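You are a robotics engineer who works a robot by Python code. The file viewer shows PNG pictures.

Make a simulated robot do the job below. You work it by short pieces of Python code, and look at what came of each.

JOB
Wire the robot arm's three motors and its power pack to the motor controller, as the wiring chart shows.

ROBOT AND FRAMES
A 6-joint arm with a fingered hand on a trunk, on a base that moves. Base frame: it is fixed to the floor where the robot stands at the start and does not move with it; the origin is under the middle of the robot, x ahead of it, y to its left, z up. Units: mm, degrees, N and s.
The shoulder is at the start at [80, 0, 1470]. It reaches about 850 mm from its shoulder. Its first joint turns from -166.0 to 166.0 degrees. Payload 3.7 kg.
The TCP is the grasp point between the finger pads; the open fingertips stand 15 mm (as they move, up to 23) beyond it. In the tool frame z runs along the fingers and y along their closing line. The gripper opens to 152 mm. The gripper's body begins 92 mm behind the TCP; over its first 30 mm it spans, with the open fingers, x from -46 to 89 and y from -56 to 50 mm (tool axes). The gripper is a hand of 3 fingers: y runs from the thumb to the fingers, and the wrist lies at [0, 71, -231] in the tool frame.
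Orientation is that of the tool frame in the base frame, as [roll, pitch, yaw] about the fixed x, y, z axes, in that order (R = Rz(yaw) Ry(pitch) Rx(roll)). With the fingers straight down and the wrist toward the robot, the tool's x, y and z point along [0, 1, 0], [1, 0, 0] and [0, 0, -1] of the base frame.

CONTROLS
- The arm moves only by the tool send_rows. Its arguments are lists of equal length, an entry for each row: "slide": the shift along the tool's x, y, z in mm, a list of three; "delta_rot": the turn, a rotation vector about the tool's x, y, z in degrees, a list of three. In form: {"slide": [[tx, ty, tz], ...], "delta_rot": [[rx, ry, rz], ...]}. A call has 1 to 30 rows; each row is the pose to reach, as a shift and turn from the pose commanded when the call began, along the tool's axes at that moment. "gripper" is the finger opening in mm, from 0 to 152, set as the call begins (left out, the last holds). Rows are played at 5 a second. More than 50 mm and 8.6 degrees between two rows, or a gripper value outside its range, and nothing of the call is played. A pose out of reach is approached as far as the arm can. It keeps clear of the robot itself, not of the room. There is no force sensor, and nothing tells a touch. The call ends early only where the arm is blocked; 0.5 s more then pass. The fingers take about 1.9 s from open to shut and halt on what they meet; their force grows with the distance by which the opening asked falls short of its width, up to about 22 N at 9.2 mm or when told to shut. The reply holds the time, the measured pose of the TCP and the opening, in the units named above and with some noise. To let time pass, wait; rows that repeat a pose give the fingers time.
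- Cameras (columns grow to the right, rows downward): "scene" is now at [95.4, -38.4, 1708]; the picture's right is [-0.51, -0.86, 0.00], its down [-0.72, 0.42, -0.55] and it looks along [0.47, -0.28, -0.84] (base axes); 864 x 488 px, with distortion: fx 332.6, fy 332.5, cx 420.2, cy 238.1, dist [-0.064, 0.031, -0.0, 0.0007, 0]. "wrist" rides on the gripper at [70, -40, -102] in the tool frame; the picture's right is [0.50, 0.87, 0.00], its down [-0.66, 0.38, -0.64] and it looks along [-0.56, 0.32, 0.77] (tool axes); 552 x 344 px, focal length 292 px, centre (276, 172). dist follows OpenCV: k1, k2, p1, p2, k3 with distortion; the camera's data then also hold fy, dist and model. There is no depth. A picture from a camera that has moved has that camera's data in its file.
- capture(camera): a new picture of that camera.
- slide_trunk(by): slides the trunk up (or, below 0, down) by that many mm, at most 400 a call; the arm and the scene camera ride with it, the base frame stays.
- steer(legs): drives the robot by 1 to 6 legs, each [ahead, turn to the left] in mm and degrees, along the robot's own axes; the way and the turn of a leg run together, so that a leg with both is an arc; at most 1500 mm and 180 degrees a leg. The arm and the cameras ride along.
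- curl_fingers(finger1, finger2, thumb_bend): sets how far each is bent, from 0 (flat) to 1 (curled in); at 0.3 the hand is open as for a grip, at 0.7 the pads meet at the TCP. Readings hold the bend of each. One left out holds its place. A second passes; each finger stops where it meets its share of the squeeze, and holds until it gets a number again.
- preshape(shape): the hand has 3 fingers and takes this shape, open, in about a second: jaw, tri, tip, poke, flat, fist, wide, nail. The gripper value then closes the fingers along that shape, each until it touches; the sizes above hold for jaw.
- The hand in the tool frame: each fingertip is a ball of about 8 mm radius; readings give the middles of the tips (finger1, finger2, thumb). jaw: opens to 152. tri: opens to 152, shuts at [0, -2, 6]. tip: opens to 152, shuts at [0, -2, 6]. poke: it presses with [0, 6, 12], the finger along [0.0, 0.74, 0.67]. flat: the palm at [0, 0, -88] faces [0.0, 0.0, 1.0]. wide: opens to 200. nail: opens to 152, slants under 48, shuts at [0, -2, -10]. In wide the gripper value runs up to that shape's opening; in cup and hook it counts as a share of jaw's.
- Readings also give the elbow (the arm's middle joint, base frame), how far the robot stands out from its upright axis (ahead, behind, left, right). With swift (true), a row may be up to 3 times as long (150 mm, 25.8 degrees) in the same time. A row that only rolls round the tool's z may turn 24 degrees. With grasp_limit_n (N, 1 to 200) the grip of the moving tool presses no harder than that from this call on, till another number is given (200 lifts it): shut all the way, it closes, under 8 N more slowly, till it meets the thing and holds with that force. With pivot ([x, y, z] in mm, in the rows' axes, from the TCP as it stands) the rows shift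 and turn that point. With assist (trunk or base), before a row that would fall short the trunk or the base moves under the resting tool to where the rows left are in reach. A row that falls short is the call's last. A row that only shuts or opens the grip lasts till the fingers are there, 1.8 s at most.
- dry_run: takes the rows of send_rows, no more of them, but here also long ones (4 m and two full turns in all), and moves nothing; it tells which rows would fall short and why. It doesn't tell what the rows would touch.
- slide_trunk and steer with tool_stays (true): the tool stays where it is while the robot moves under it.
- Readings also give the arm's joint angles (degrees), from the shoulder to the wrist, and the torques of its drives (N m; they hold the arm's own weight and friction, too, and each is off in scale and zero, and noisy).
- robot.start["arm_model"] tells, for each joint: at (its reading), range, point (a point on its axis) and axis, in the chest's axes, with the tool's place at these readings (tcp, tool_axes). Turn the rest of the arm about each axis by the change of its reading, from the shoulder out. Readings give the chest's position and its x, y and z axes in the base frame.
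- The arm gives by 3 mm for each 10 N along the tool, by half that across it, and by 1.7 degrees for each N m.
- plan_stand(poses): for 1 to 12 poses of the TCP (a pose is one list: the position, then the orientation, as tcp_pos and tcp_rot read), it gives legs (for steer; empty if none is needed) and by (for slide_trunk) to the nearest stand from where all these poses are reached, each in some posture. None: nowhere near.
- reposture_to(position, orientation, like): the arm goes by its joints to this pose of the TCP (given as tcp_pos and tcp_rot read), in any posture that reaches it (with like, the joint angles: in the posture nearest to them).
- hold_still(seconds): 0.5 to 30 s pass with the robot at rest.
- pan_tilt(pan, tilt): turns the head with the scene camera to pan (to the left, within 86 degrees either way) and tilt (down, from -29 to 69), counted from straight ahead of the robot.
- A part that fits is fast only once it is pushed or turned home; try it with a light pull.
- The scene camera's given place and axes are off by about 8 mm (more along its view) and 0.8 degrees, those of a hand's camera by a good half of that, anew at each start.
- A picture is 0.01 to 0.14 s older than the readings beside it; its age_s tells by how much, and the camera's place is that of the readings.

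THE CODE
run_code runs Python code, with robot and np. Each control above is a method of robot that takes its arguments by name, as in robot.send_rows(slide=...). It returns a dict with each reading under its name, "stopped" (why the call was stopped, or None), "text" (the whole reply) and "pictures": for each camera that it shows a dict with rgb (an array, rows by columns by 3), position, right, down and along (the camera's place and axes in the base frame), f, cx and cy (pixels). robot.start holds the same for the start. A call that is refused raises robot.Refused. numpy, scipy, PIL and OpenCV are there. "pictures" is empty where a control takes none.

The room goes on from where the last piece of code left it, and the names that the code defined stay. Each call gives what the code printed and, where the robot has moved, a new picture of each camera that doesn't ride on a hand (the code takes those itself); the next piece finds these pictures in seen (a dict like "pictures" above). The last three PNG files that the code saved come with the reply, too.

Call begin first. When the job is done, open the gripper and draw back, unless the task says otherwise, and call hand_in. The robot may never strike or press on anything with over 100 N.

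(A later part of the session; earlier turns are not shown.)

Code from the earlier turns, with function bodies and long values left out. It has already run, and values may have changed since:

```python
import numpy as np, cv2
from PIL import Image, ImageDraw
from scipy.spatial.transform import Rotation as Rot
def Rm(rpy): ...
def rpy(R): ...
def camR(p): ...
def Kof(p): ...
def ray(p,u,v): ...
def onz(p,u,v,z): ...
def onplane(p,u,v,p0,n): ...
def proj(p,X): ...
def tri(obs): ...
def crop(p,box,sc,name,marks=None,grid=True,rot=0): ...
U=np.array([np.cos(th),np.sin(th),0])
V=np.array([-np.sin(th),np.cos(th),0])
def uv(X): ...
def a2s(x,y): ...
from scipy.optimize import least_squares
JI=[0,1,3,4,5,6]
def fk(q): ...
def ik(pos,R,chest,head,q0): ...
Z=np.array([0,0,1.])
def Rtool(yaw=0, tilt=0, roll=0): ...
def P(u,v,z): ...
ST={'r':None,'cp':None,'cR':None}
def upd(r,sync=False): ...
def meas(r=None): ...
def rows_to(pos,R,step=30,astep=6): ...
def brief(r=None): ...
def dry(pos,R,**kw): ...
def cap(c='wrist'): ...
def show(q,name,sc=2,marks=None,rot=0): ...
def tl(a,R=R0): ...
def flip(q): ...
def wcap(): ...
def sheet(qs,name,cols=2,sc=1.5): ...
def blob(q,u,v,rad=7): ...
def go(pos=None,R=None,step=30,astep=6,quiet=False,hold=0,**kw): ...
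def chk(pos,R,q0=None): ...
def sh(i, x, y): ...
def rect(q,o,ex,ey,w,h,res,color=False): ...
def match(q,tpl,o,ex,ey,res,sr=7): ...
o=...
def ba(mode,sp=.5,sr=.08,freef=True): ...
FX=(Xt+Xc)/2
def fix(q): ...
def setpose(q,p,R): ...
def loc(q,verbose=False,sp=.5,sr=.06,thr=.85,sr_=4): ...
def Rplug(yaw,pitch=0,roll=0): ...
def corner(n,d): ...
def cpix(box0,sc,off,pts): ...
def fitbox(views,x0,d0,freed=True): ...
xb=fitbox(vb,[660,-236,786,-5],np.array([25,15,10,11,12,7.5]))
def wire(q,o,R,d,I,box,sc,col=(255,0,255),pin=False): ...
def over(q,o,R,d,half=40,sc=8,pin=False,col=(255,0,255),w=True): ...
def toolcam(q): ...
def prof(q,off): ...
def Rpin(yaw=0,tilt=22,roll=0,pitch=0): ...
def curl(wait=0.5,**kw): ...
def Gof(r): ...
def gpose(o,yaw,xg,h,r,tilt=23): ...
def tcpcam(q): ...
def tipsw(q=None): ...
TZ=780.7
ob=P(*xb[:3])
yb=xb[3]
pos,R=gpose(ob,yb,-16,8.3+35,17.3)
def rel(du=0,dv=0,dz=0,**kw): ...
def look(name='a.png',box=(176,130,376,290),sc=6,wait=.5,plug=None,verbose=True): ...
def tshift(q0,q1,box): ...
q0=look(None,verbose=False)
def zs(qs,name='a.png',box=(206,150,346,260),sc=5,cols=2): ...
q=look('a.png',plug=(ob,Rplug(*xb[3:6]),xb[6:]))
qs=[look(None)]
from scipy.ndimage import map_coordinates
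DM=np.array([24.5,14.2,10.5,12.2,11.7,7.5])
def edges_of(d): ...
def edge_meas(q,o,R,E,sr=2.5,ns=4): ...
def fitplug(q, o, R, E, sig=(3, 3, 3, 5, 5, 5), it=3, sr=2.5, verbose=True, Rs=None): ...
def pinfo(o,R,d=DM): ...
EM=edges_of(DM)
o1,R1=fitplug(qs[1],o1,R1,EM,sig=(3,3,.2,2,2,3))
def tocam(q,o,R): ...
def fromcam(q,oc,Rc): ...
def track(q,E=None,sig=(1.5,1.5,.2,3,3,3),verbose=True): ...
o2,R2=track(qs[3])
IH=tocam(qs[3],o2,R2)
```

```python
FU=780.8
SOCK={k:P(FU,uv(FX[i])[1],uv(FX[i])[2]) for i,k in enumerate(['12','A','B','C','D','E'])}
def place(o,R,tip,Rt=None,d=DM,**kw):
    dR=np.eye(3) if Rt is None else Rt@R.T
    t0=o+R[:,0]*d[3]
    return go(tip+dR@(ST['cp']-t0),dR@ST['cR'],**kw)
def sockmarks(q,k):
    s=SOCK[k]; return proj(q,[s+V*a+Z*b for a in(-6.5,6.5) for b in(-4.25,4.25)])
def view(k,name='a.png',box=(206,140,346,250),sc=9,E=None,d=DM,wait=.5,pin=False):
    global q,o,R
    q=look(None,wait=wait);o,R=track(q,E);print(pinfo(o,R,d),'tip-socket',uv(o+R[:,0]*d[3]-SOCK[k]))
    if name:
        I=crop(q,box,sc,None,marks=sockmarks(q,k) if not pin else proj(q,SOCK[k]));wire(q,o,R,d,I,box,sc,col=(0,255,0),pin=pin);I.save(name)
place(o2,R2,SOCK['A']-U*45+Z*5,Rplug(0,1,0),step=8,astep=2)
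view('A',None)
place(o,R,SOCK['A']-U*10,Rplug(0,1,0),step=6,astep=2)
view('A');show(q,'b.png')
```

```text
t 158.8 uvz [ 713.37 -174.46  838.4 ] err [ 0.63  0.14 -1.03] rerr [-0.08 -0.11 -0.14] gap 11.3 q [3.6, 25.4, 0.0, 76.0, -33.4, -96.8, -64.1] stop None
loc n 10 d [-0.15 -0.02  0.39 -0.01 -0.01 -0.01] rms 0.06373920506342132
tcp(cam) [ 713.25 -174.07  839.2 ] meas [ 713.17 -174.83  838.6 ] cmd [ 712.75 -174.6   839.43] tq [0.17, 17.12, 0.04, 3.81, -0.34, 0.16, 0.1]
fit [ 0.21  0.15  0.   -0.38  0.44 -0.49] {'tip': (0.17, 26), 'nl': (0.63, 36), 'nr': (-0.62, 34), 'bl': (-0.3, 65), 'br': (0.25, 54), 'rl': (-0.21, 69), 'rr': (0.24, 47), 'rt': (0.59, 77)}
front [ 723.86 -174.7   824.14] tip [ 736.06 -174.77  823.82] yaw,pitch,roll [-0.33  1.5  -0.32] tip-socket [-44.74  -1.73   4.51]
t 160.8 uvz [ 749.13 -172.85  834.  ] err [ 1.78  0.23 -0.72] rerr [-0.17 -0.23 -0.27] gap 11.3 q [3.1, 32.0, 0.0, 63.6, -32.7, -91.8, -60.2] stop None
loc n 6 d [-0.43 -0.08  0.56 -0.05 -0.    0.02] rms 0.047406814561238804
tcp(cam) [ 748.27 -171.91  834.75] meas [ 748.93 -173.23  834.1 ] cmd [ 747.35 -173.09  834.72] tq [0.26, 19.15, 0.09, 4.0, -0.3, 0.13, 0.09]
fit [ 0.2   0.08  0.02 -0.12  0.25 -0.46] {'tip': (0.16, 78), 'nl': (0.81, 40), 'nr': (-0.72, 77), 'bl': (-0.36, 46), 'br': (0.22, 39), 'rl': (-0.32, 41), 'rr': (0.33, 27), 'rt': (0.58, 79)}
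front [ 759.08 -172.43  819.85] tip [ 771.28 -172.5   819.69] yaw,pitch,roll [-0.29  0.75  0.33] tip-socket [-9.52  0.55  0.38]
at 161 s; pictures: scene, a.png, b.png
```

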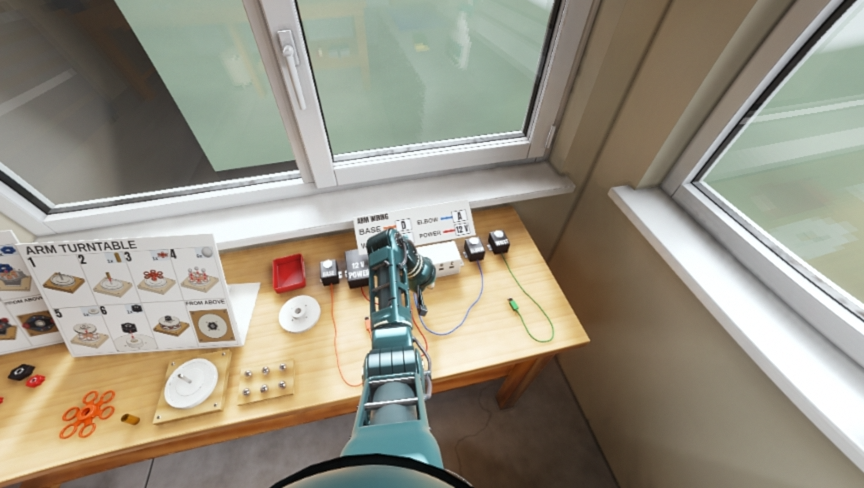

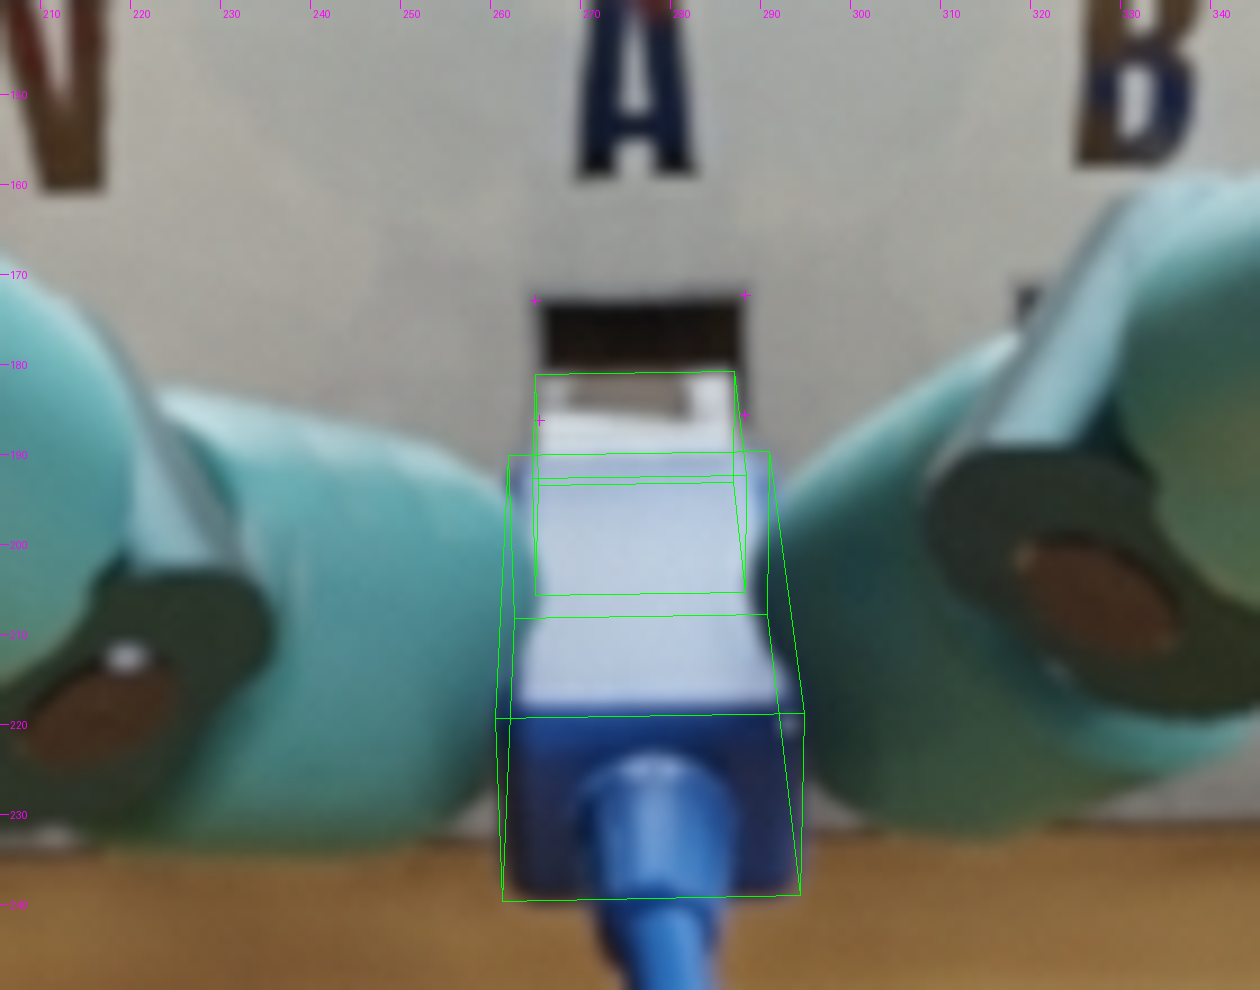

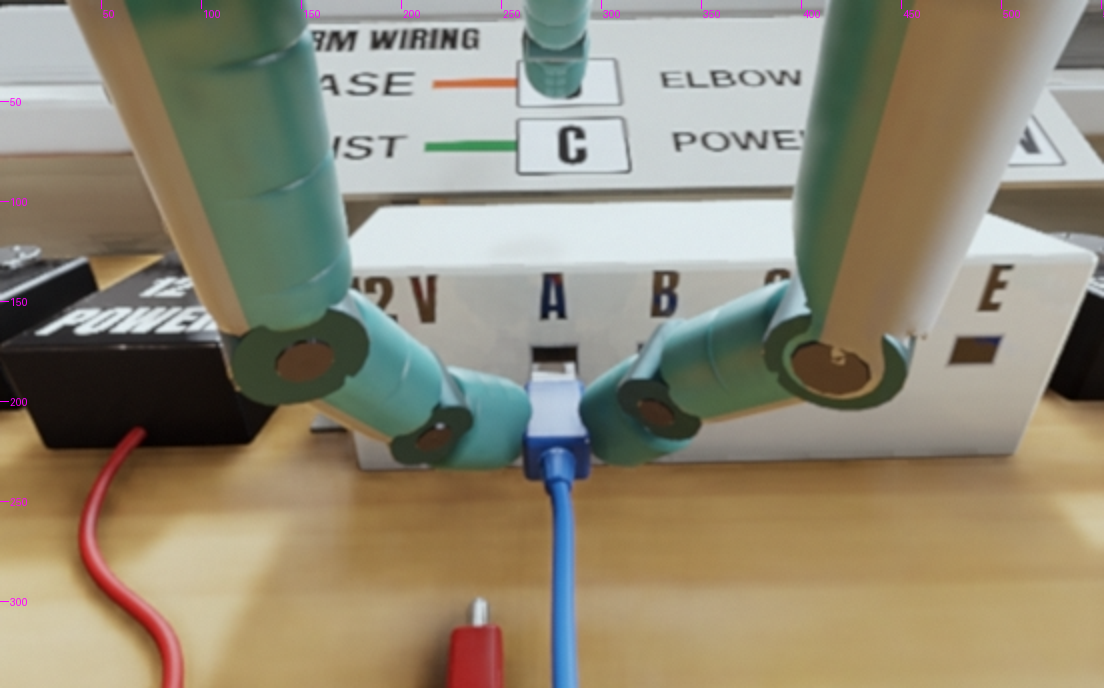

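```python
def jac(r):
    qq=np.array(r['joint angles']);p0,_,_=fk(qq);J=[]
    for i in JI:
        q2=qq.copy();q2[i]+=.01;J.append((fk(q2)[0]-p0)/np.radians(.01)/1000)
    return np.array(J)@np.array(r['chest axes'])
SG=np.array([.12,.14,.1,.025,.025,.025])
def tare():
    ST['tq0']=np.array(ST['r']['joint torques'])[JI];ST['u0']=ST['cp']@U
def force():
    r=ST['r'];dt=np.array(r['joint torques'])[JI]-ST['tq0']; dt[1]-=.055*(ST['cp']@U-ST['u0'])
    F=np.linalg.lstsq(jac(r)/SG[:,None],dt/SG,rcond=None)[0]; return uv(F)   # force the hand exerts
place(o,R,SOCK['A']-U*2.5,step=3)
view('A');tare()
```

```text
t 162.2 uvz [ 754.72 -174.41  833.9 ] err [ 0.35 -0.77 -0.45] rerr [-0.04 -0.24 -0.44] gap 11.3 q [3.1, 33.5, 0.0, 60.7, -32.6, -90.6, -59.4] stop None
loc n 6 d [ 0.54  0.51  0.18  0.01 -0.02  0.05] rms 0.24827133772233273
tcp(cam) [ 755.19 -172.45  834.3 ] meas [ 754.65 -174.53  833.9 ] cmd [ 754.37 -173.63  834.35] tq [0.19, 19.83, 0.07, 3.82, -0.33, 0.16, 0.06]
fit [ 0.1   0.08 -0.02 -0.05  0.3  -0.22] {'tip': (0.15, 75), 'nl': (0.54, 68), 'nr': (-0.49, 82), 'bl': (-0.34, 33), 'br': (0.18, 30), 'rl': (-0.12, 47), 'rr': (0.15, 32), 'rt': (0.52, 77)}
front [ 765.98 -172.87  819.41] tip [ 778.18 -172.88  819.24] yaw,pitch,roll [-0.05  0.81  0.44] tip-socket [-2.62  0.16 -0.08]
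at 163 s; pictures: scene, a.png
```

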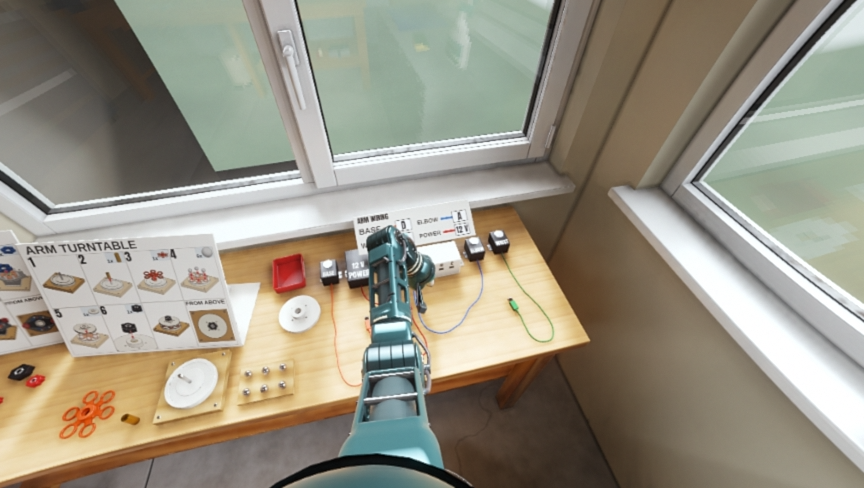

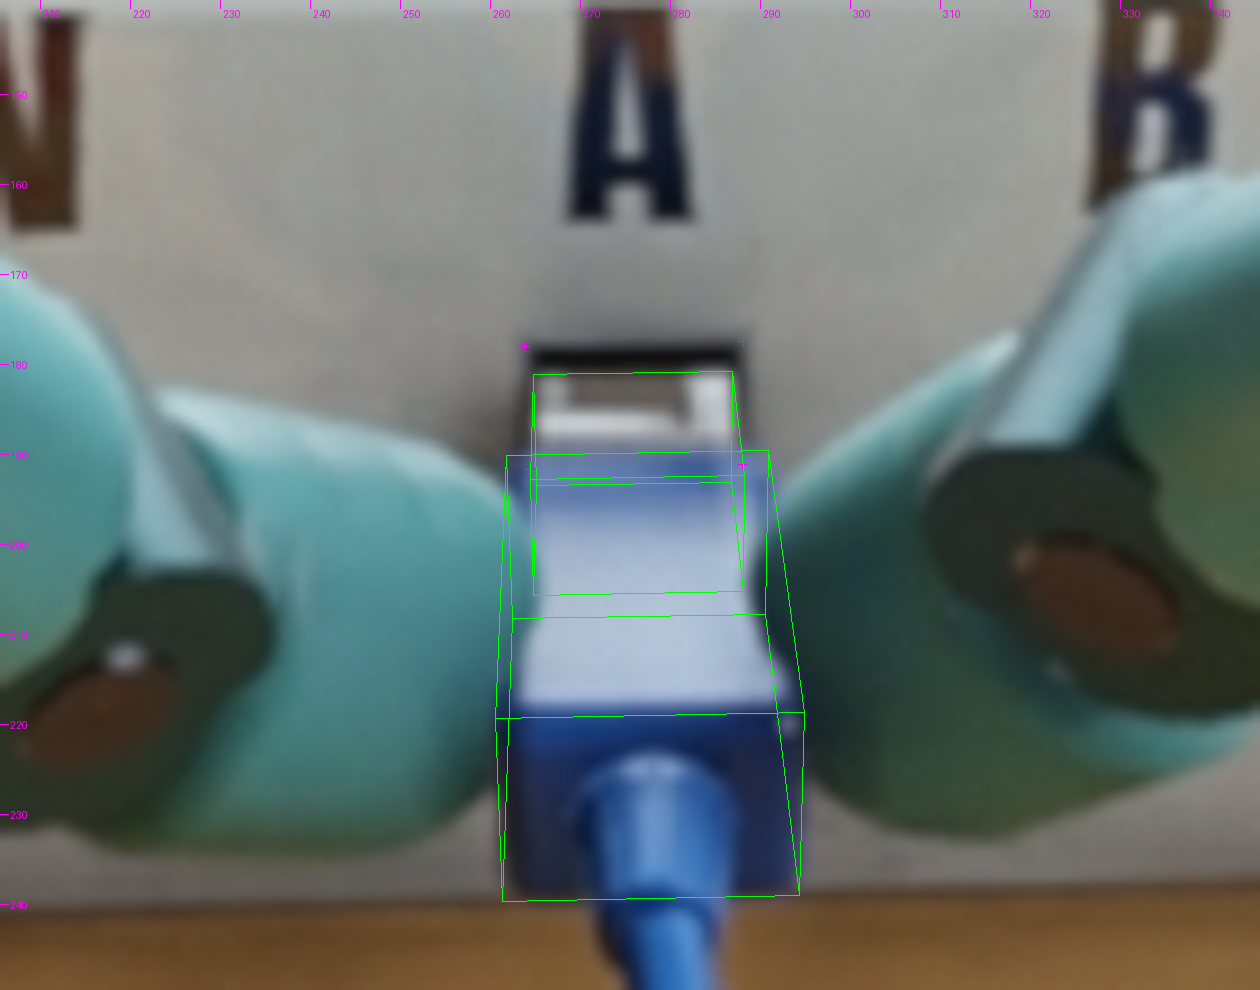

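```python
def push(n,du=1.5,fmax=6,box=(262,212,294,240),dv=0,dz=0):
    global QP
    qa=look(None,wait=0,verbose=False);QP=[qa]
    for i in range(n):
        rel(du,dv,dz,quiet=True);qq=look(None,verbose=False);QP.append(qq);F=force()
        oo,RR=fromcam(qq,*IH)
        print('cmd',uv(ST['cp']),'front',uv(oo),'F',F,'slip',tshift(qa,qq,box),'nf',qq['nf'])
        if np.linalg.norm(F)>fmax or ST['bad']: break
push(6)
zs(QP[1:],cols=3,sc=4.5)
```

```text
cmd [ 755.87 -173.63  834.35] front [ 767.14 -172.94  819.49] F [-0.04 -0.02 -0.04] slip (array([-0.01, -0.03], dtype=float32), 1.0) nf 4
cmd [ 757.37 -173.63  834.35] front [ 768.55 -173.28  819.76] F [ 0.45 -0.1  -0.23] slip (array([0.03, 0.15], dtype=float32), 1.0) nf 4
cmd [ 758.87 -173.63  834.35] front [ 769.38 -173.5   819.86] F [ 1.67 -0.26  0.8 ] slip (array([0.02, 0.24], dtype=float32), 0.99) nf 4
cmd [ 760.37 -173.63  834.35] front [ 770.64 -173.09  820.11] F [2.8  0.05 0.29] slip (array([-0.05,  0.17], dtype=float32), 1.0) nf 4
cmd [ 761.87 -173.63  834.35] front [ 771.14 -172.79  820.18] F [3.47 0.17 0.04] slip (array([-0.16,  0.24], dtype=float32), 0.99) nf 4
cmd [ 763.37 -173.63  834.35] front [ 773.31 -172.62  820.36] F [2.63 0.23 0.35] slip (array([-0.16,  0.15], dtype=float32), 0.99) nf 4
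at 169 s; pictures: scene, a.png
```

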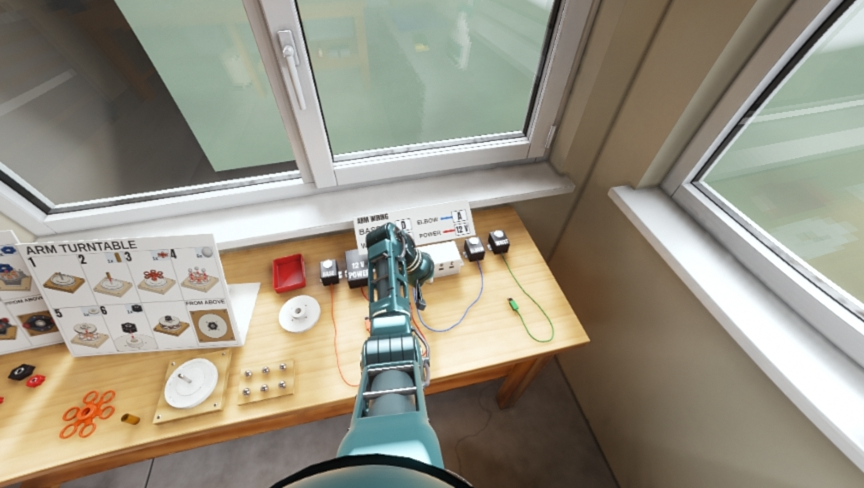

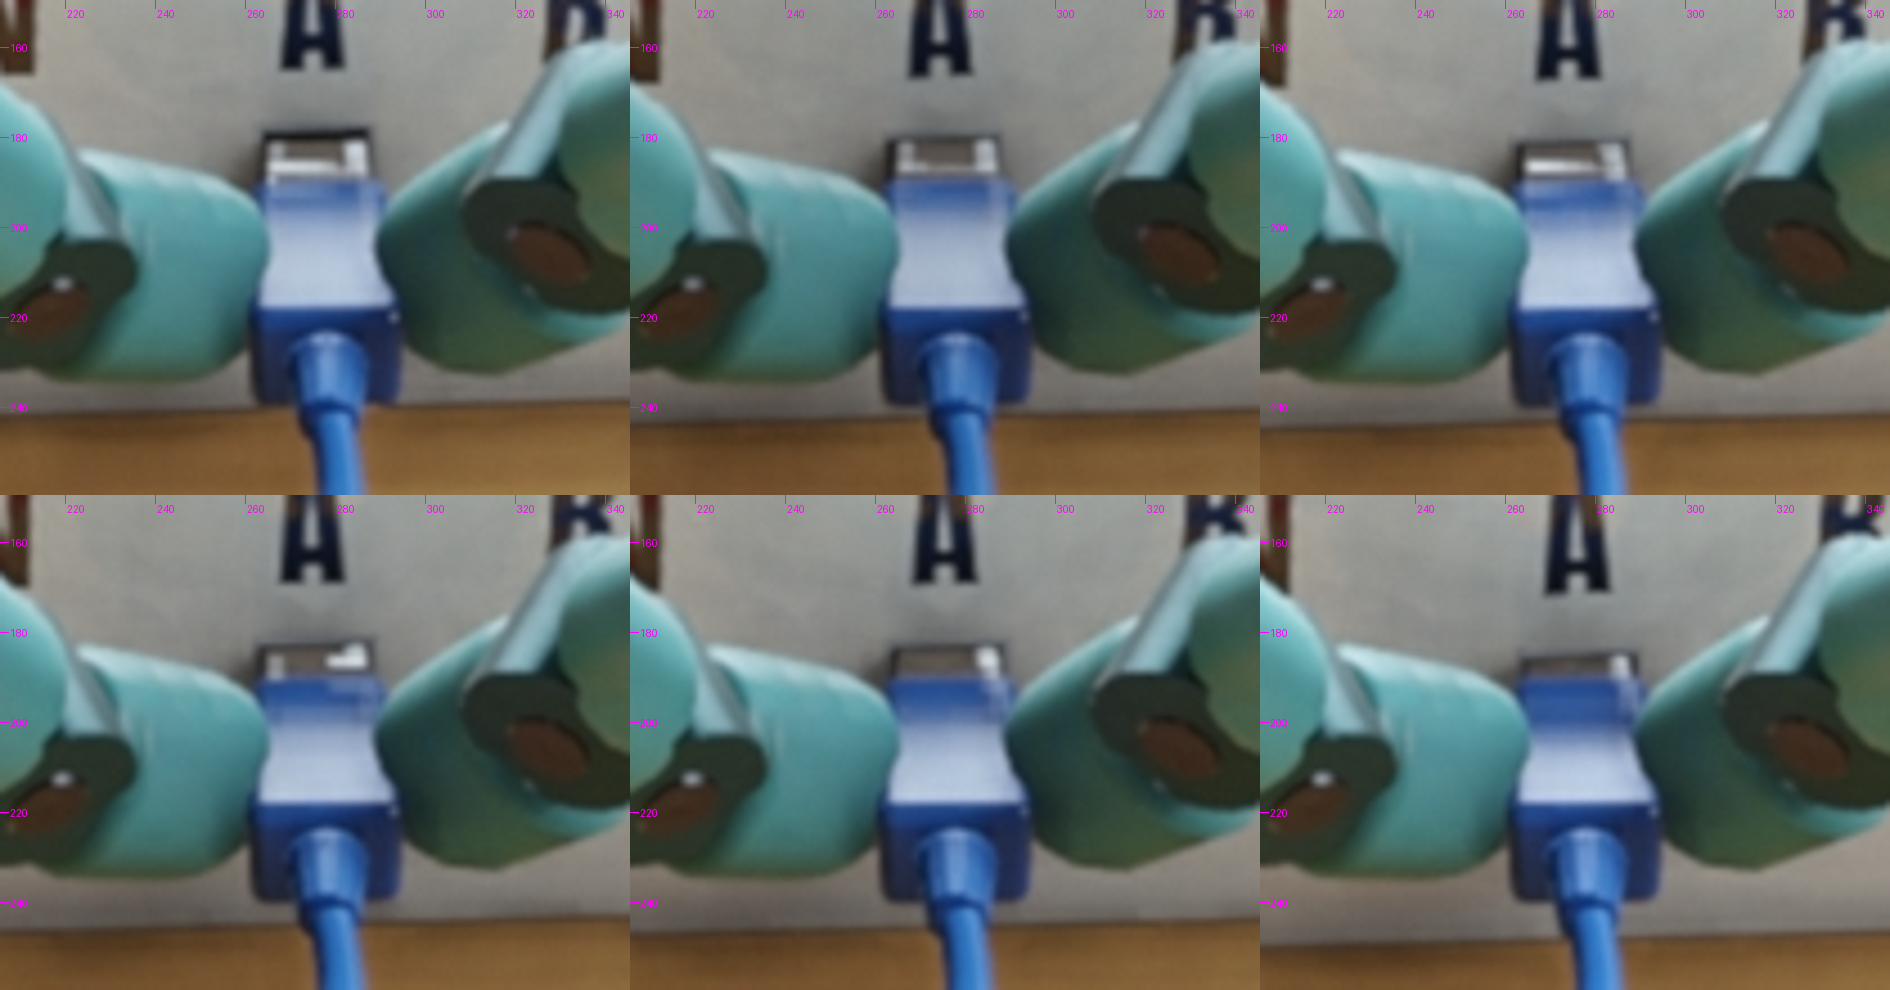

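```python
push(9,fmax=8)
zs(QP[1:],cols=3,sc=4)
```

```text
cmd [ 764.87 -173.63  834.35] front [ 774.12 -172.46  820.49] F [4.26 0.41 0.58] slip (array([-0.07, -0.01], dtype=float32), 1.0) nf 3
cmd [ 766.37 -173.63  834.35] front [ 774.8  -172.84  819.96] F [5.98 0.03 0.57] slip (array([0.13, 0.52], dtype=float32), 0.98) nf 3
cmd [ 767.87 -173.63  834.35] front [ 775.37 -172.89  820.23] F [ 7.27 -0.22  0.01] slip (array([0.15, 0.52], dtype=float32), 0.98) nf 3
cmd [ 769.37 -173.63  834.35] front [ 776.01 -173.05  820.37] F [ 8.53 -0.09  0.42] slip (array([0.14, 0.77], dtype=float32), 0.99) nf 3
at 173 s; pictures: scene, a.png
```

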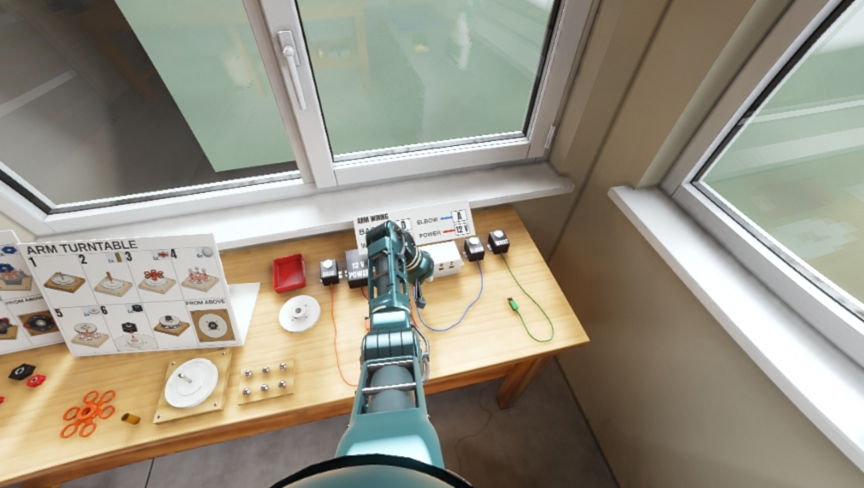

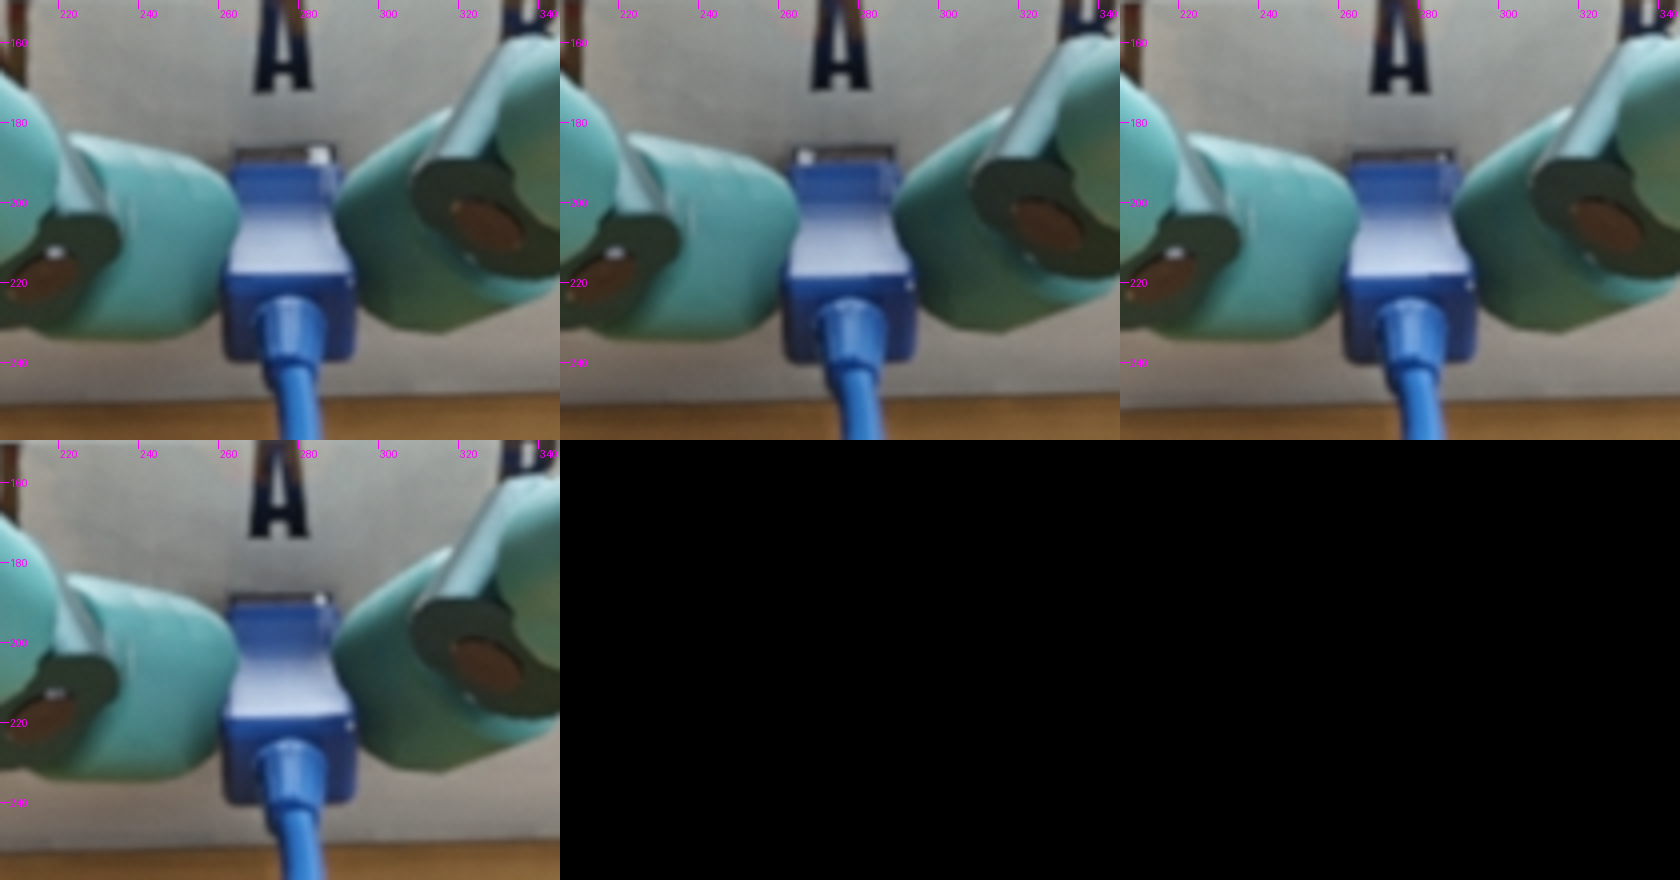

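```python
push(6,fmax=14)
zs(QP[1:],cols=3,sc=4)
print(ST['r']['fingertips'])
```

```text
cmd [ 770.87 -173.63  834.35] front [ 778.92 -173.41  819.9 ] F [5.39 0.05 0.54] slip (array([-0.87,  2.43], dtype=float32), 0.98) nf 3
cmd [ 772.37 -173.63  834.35] front [ 779.25 -173.42  820.11] F [ 7.6  -0.29  0.17] slip (array([-0.9 ,  2.49], dtype=float32), 0.98) nf 3
cmd [ 773.87 -173.63  834.35] front [ 782.1  -173.72  819.9 ] F [ 7.99 -0.34  0.28] slip (array([-0.75,  2.72], dtype=float32), 0.98) nf 2
cmd [ 775.37 -173.63  834.35] front [ 783.45 -173.21  819.91] F [7.93 0.06 0.59] slip (array([-1.3 ,  2.87], dtype=float32), 0.97) nf 2
cmd [ 776.87 -173.63  834.35] front [ 784.38 -173.33  819.83] F [ 8.35 -0.35  0.37] slip (array([-1.19,  3.54], dtype=float32), 0.96) nf 2
cmd [ 778.37 -173.63  834.35] front [ 784.83 -173.26  819.67] F [8.17 0.63 0.8 ] slip (array([-0.93,  4.72], dtype=float32), 0.96) nf 2
[[13.2, 8.7, 8.2], [-98.7, 56.9, -13.1], [-0.8, -14.1, 7.5]]
at 179 s; pictures: scene, a.png
```

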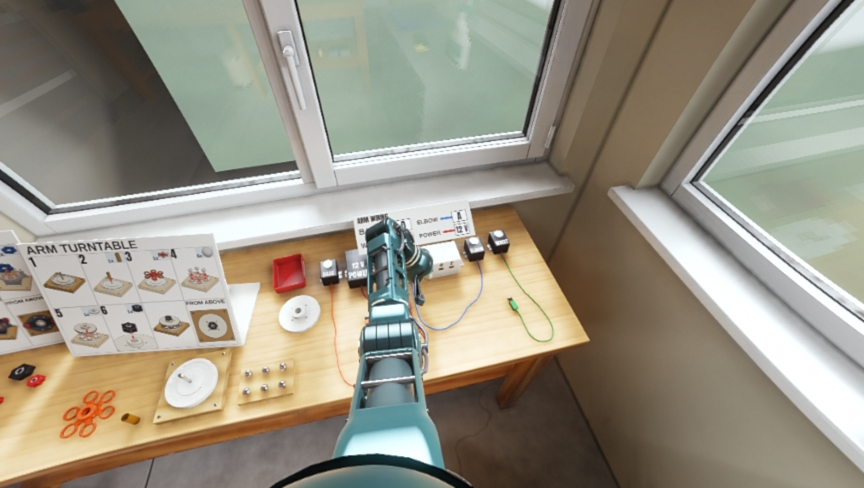

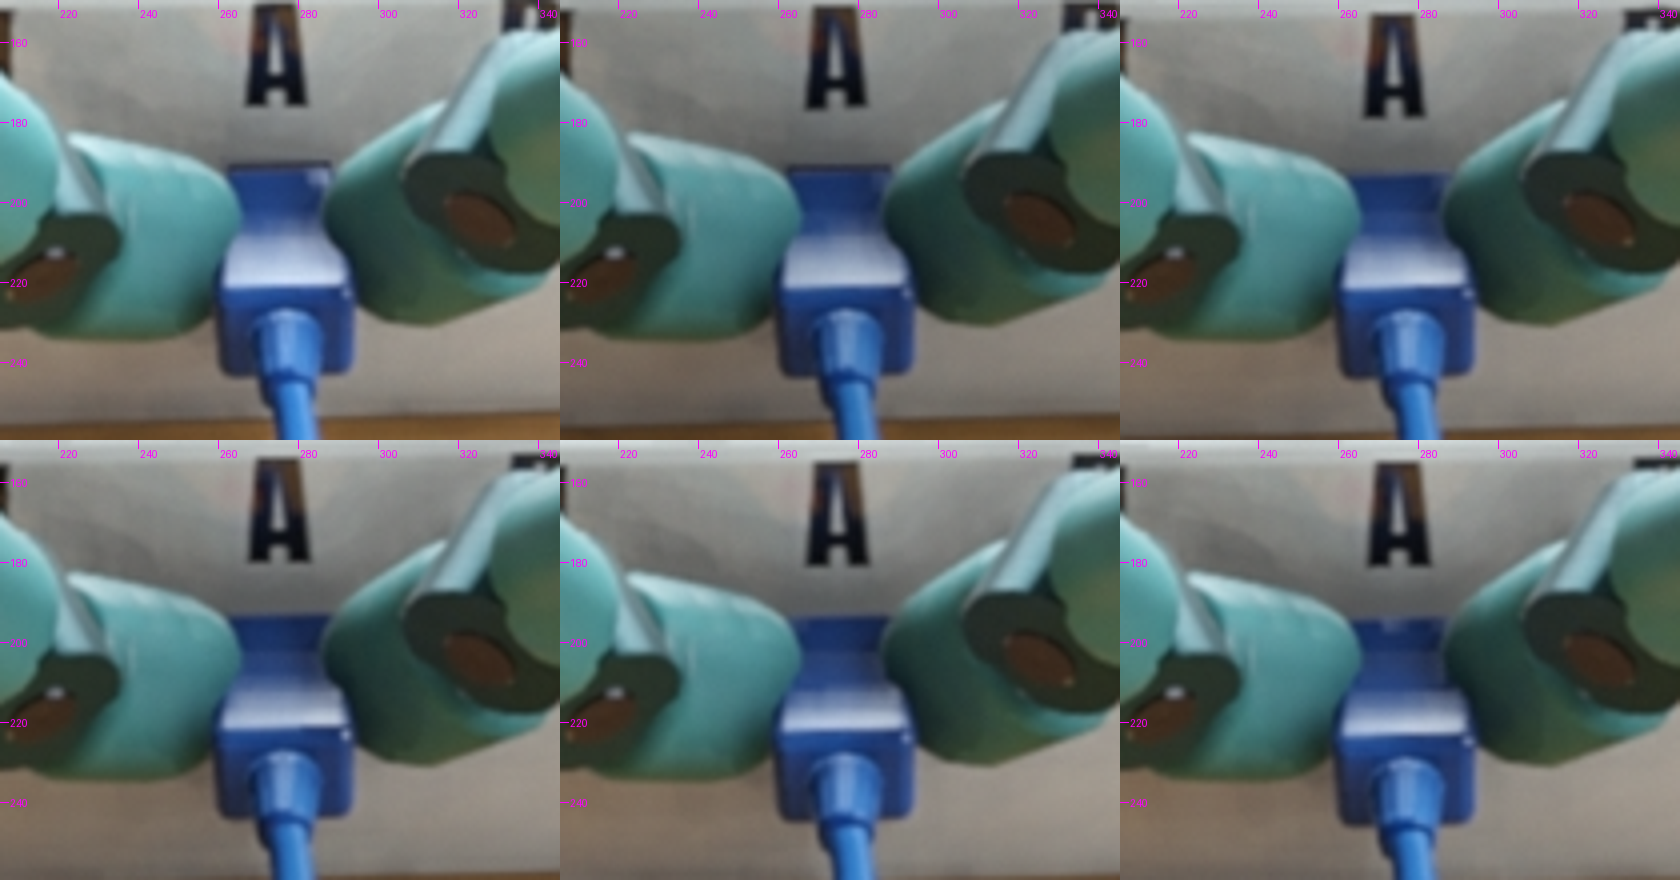

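```python
push(3,du=-2,fmax=9)
push(2,du=-1,fmax=4)
zs(QP[1:],cols=2,sc=4)
```

```text
cmd [ 776.37 -173.63  834.35] front [ 785.4  -173.26  819.44] F [6.53 0.35 0.3 ] slip (array([-0.07, -0.19], dtype=float32), 0.99) nf 2
cmd [ 774.37 -173.63  834.35] front [ 785.22 -173.24  819.58] F [3.64 0.85 1.2 ] slip (array([ 0.03, -0.67], dtype=float32), 0.98) nf 2
cmd [ 772.37 -173.63  834.35] front [ 784.95 -173.13  819.73] F [1.57 1.01 0.93] slip (array([-0.02, -0.88], dtype=float32), 0.99) nf 2
cmd [ 771.37 -173.63  834.35] front [ 784.49 -172.84  819.56] F [-1.02  1.95  1.02] slip (array([-0.07, -0.39], dtype=float32), 0.98) nf 2
cmd [ 770.37 -173.63  834.35] front [ 784.56 -172.84  819.33] F [-2.3   1.28  0.22] slip (array([-0.23, -0.66], dtype=float32), 0.97) nf 2
at 183 s; pictures: scene, a.png
```

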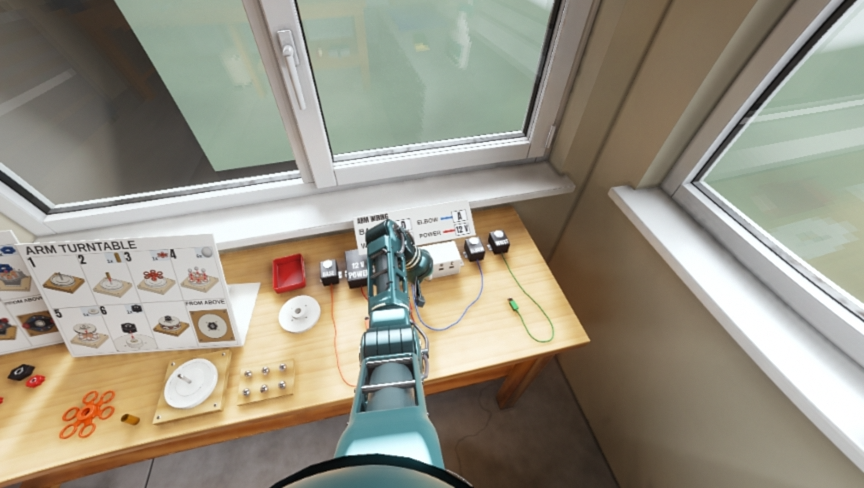

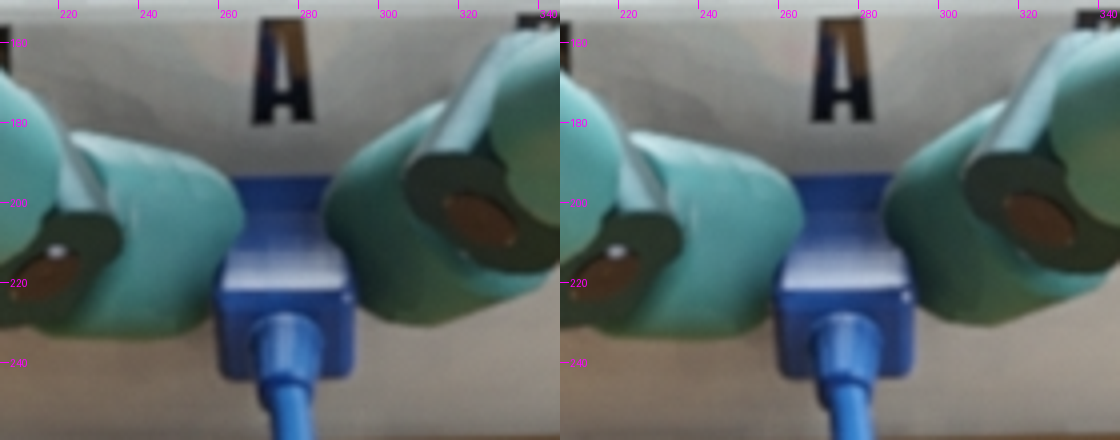

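```python
rel(1.8,quiet=True)
curl(finger1=.6,thumb_bend=.6)
qa=look(None)
rel(-15,0,20,step=6);rel(-25,0,30,step=12)
curl(finger1=.1,thumb_bend=.1,wait=1.5)
SV=[qa]
for pos,Rr in [(P(740,-190,895),Rtool(0,5)),(P(765,-185,890),Rtool(50,0))]:
    qq,e,m=chk(pos,Rr);print(qq,e,m)
    go(pos,Rr,hold=2);SV.append(look(None))
oA=SOCK['A'].copy()
Image.fromarray(np.vstack([np.hstack([over(t,oA,Rplug(0),DM,40,7,w=w) for t in SV]) for w in (False,True)])).save('a.png')
show(SV[-1],'b.png')
```

```text
bend [0.6, 0.0, 0.59] tips [[23.4, 14.3, 6.1], [-98.7, 56.9, -13.1], [0.5, -27.8, 5.5]] gap 32.8
loc n 4 d [ 0.41 -0.11  0.83  0.05  0.01 -0.01] rms 0.06738040350912175
tcp(cam) [ 772.66 -171.61  834.49] meas [ 772.36 -173.68  834.2 ] cmd [ 772.17 -173.63  834.35] tq [0.47, 21.21, 0.03, 3.52, -0.3, 0.13, 0.07]
t 186.7 uvz [ 758.39 -173.4   854.7 ] err [1.22 0.23 0.35] rerr [-0.11 -0.31 -0.34] gap 32.8 q [3.0, 33.8, 0.0, 64.5, -32.8, -94.1, -61.5] stop None
t 188.1 uvz [ 730.55 -174.29  884.1 ] err [-1.62 -0.65 -0.25] rerr [-0.04 -0.24 -0.44] gap 32.8 q [3.5, 29.4, 0.0, 78.9, -33.5, -102.3, -67.4] stop None
bend [0.11, 0.0, 0.03] tips [[93.6, 52.6, -6.8], [-98.7, 56.9, -13.1], [0.0, -107.8, -8.0]] gap 170.8
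[   3.44   38.63    0.     64.86  -39.19  -92.49 -100.31] 3.990561898404298e-12 22.507013466077566
t 192.6 uvz [ 739.84 -190.18  895.4 ] err [-0.16 -0.18  0.4 ] rerr [-0.34 -0.11 -0.03] gap 170.8 q [3.2, 38.4, 0.0, 65.3, -39.5, -92.7, -100.2] stop None
loc n 15 d [ 0.32 -0.49  0.04  0.03 -0.05 -0.01] rms 0.044705095460116286
tcp(cam) [ 739.77 -189.55  895.34] meas [ 740.09 -190.31  895.5 ] cmd [ 740. -190.  895.] tq [0.29, 21.11, -0.21, 3.73, -0.38, 0.17, 0.03]
[   5.88   37.24    0.     66.61  -20.78  -69.46 -147.6 ] 1.604854297105976e-13 24.403811467797368
t 195.5 uvz [ 765.41 -184.55  889.9 ] err [ 0.41  0.45 -0.1 ] rerr [-0.03 -0.14 -0.3 ] gap 170.8 q [5.8, 37.0, 0.0, 67.1, -20.8, -69.7, -147.2] stop None
loc n 5 d [-0.43 -0.71  0.59  0.06 -0.   -0.06] rms 0.08619173354856736
tcp(cam) [ 764.75 -185.55  890.58] meas [ 765.5  -184.52  890.1 ] cmd [ 765. -185.  890.] tq [0.27, 21.87, -0.23, 3.83, -0.22, 0.48, 0.0]
at 196 s; pictures: scene, a.png, b.png
```

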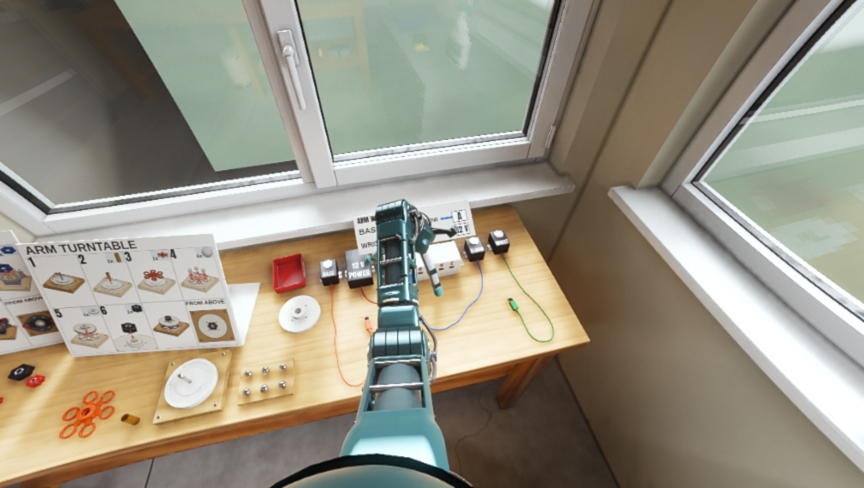

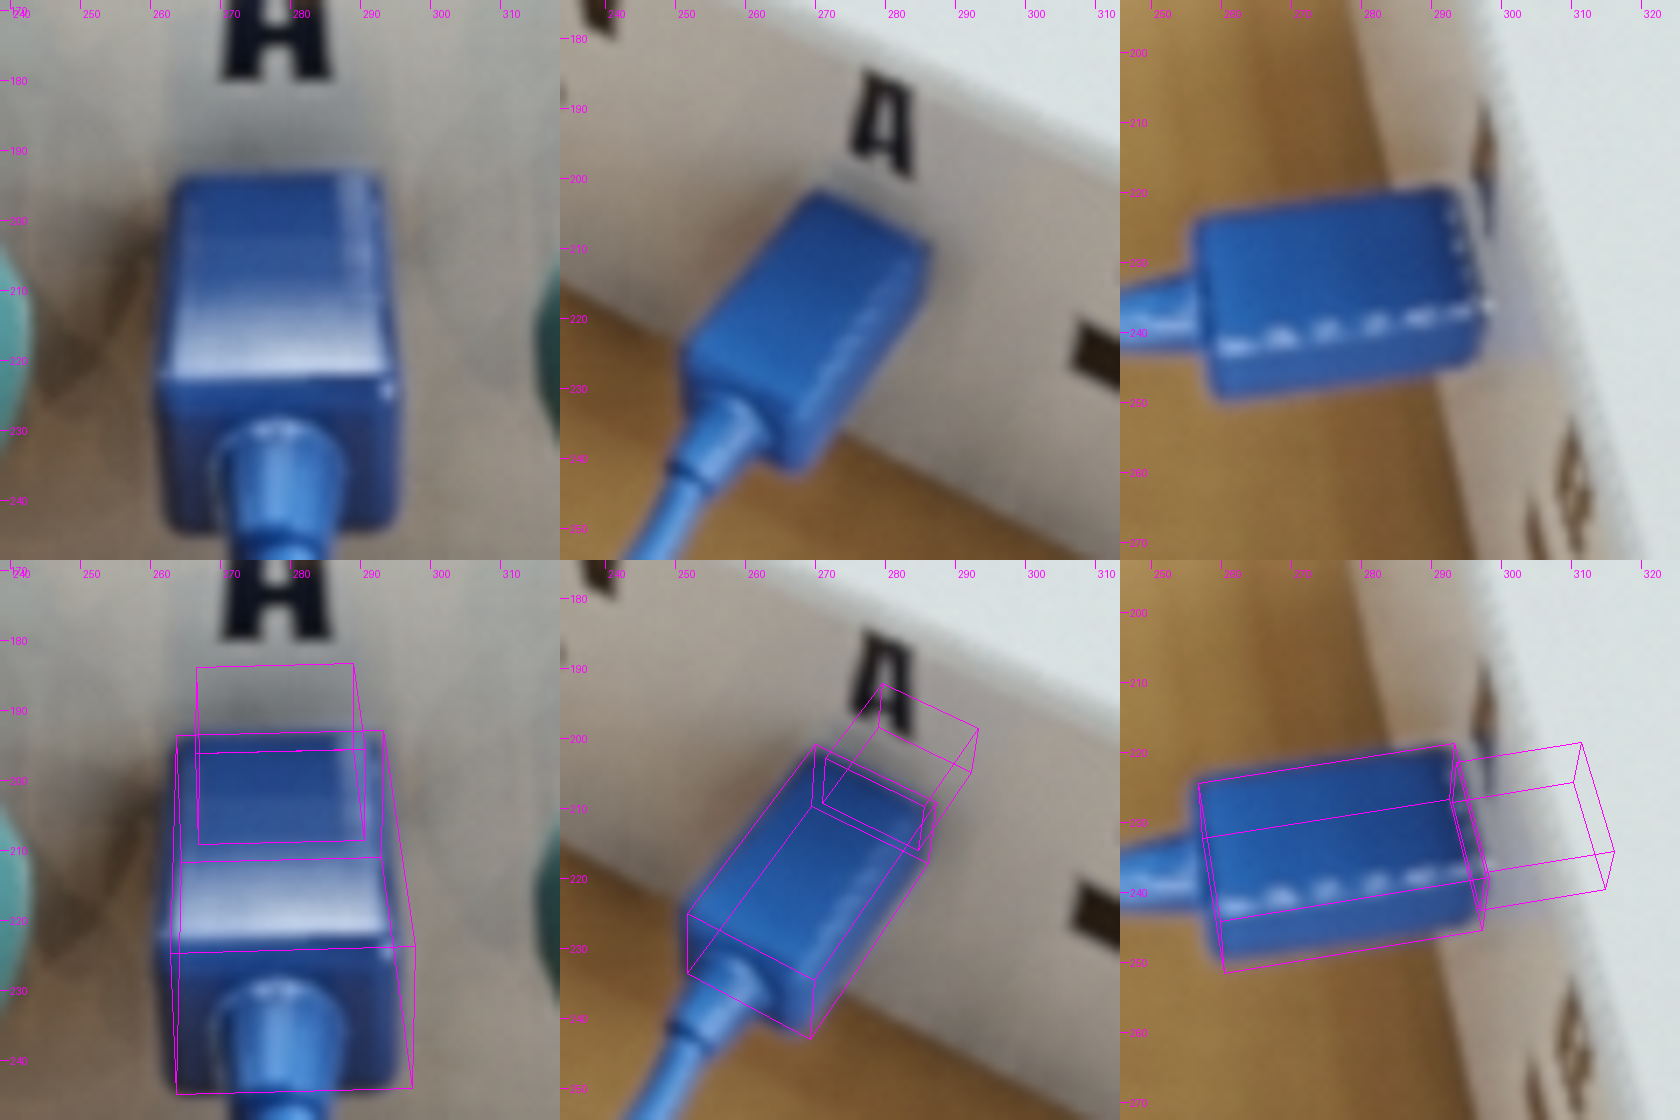

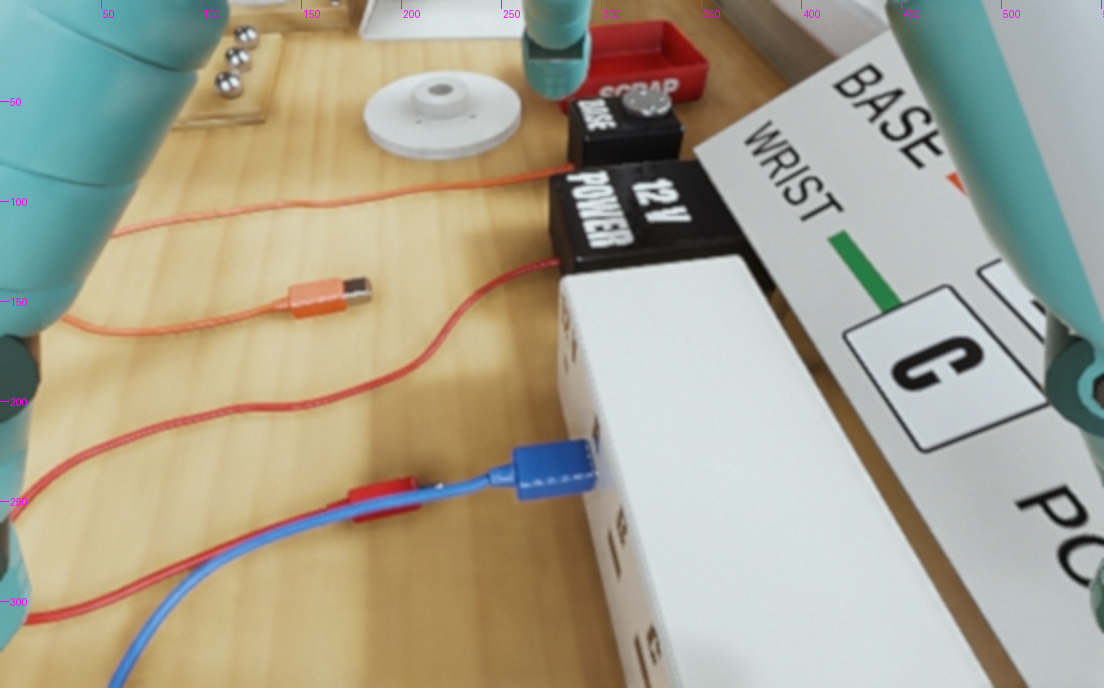

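```python
OV=[]
for pos,Rr in [(P(690,-160,880),Rtool(20,0)),(P(680,-150,870),Rpin(0,20)),(P(680,-45,860),Rtool(30,5)),(P(670,-38,850),Rpin(3,23))]:
    qq,e,m=chk(pos,Rr);print(qq,e,m)
    if m>1:
        go(pos,Rr,hold=2);OV.append(look(None))
sheet(OV,'a.png')
```

```text
[   0.94   27.49    0.     82.09  -35.98  -90.64 -120.55] 1.8398547002503756e-13 24.360822923189687
t 197.5 uvz [ 691.11 -161.96  879.1 ] err [ 1.11 -1.96 -0.9 ] rerr [-0.07 -0.5  -0.4 ] gap 170.8 q [1.0, 27.2, 0.0, 82.4, -36.0, -90.3, -119.9] stop None
loc n 8 d [ 0.54  0.06  0.6   0.03 -0.09 -0.02] rms 0.034261655088148824
tcp(cam) [ 690.8  -161.3   879.32] meas [ 691.23 -162.03  879.  ] cmd [ 690. -160.  880.] tq [0.34, 18.96, -0.07, 3.61, -0.34, 0.3, -0.06]
[   0.57   21.62    0.     89.28  -35.82 -107.52  -69.55] 3.302039398661007e-13 7.48397584507066
t 200.4 uvz [ 679.21 -150.93  870.5 ] err [-0.79 -0.93  0.5 ] rerr [-0.07 -0.17 -0.21] gap 170.8 q [0.3, 21.3, 0.0, 89.8, -35.9, -107.8, -69.2] stop None
loc n 18 d [0.18 0.3  0.05 0.04 0.05 0.01] rms 0.061099214151711184
tcp(cam) [ 679.64 -148.45  870.13] meas [ 679.44 -150.65  870.5 ] cmd [ 680. -150.  870.] tq [0.41, 16.72, 0.02, 3.35, -0.31, 0.15, 0.03]
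[ -12.62   20.94    0.     88.37  -35.41  -88.98 -114.46] 2.308428220373102e-13 26.02199368269096
t 203.5 uvz [682.24 -46.08 861.5 ] err [ 2.24 -1.08  1.5 ] rerr [-0.1  -0.02 -0.21] gap 170.8 q [-12.9, 21.1, 0.0, 88.2, -35.8, -89.2, -114.1] stop None
tcp(cam) [680.85 -46.07 861.24] meas [682.04 -46.45 861.4 ] cmd [680. -45. 860.] tq [0.18, 15.99, -0.08, 3.66, -0.35, 0.3, 0.04]
[ -15.03   17.91    0.     90.08  -35.76 -109.66  -55.78] 8.517355127812641e-12 5.335476556104027
t 206.7 uvz [670.74 -38.79 850.4 ] err [ 0.74 -0.79  0.4 ] rerr [-0.15 -0.17 -0.2 ] gap 170.8 q [-15.2, 18.0, 0.0, 90.0, -35.9, -109.8, -55.4] stop None
loc n 8 d [0.01 0.09 0.17 0.03 0.07 0.03] rms 0.06699689234072001
tcp(cam) [670.78 -37.73 850.55] meas [670.81 -38.67 850.6 ] cmd [670. -38. 850.] tq [0.21, 15.31, 0.04, 3.51, -0.33, 0.15, 0.02]
at 207 s; pictures: scene, a.png
```

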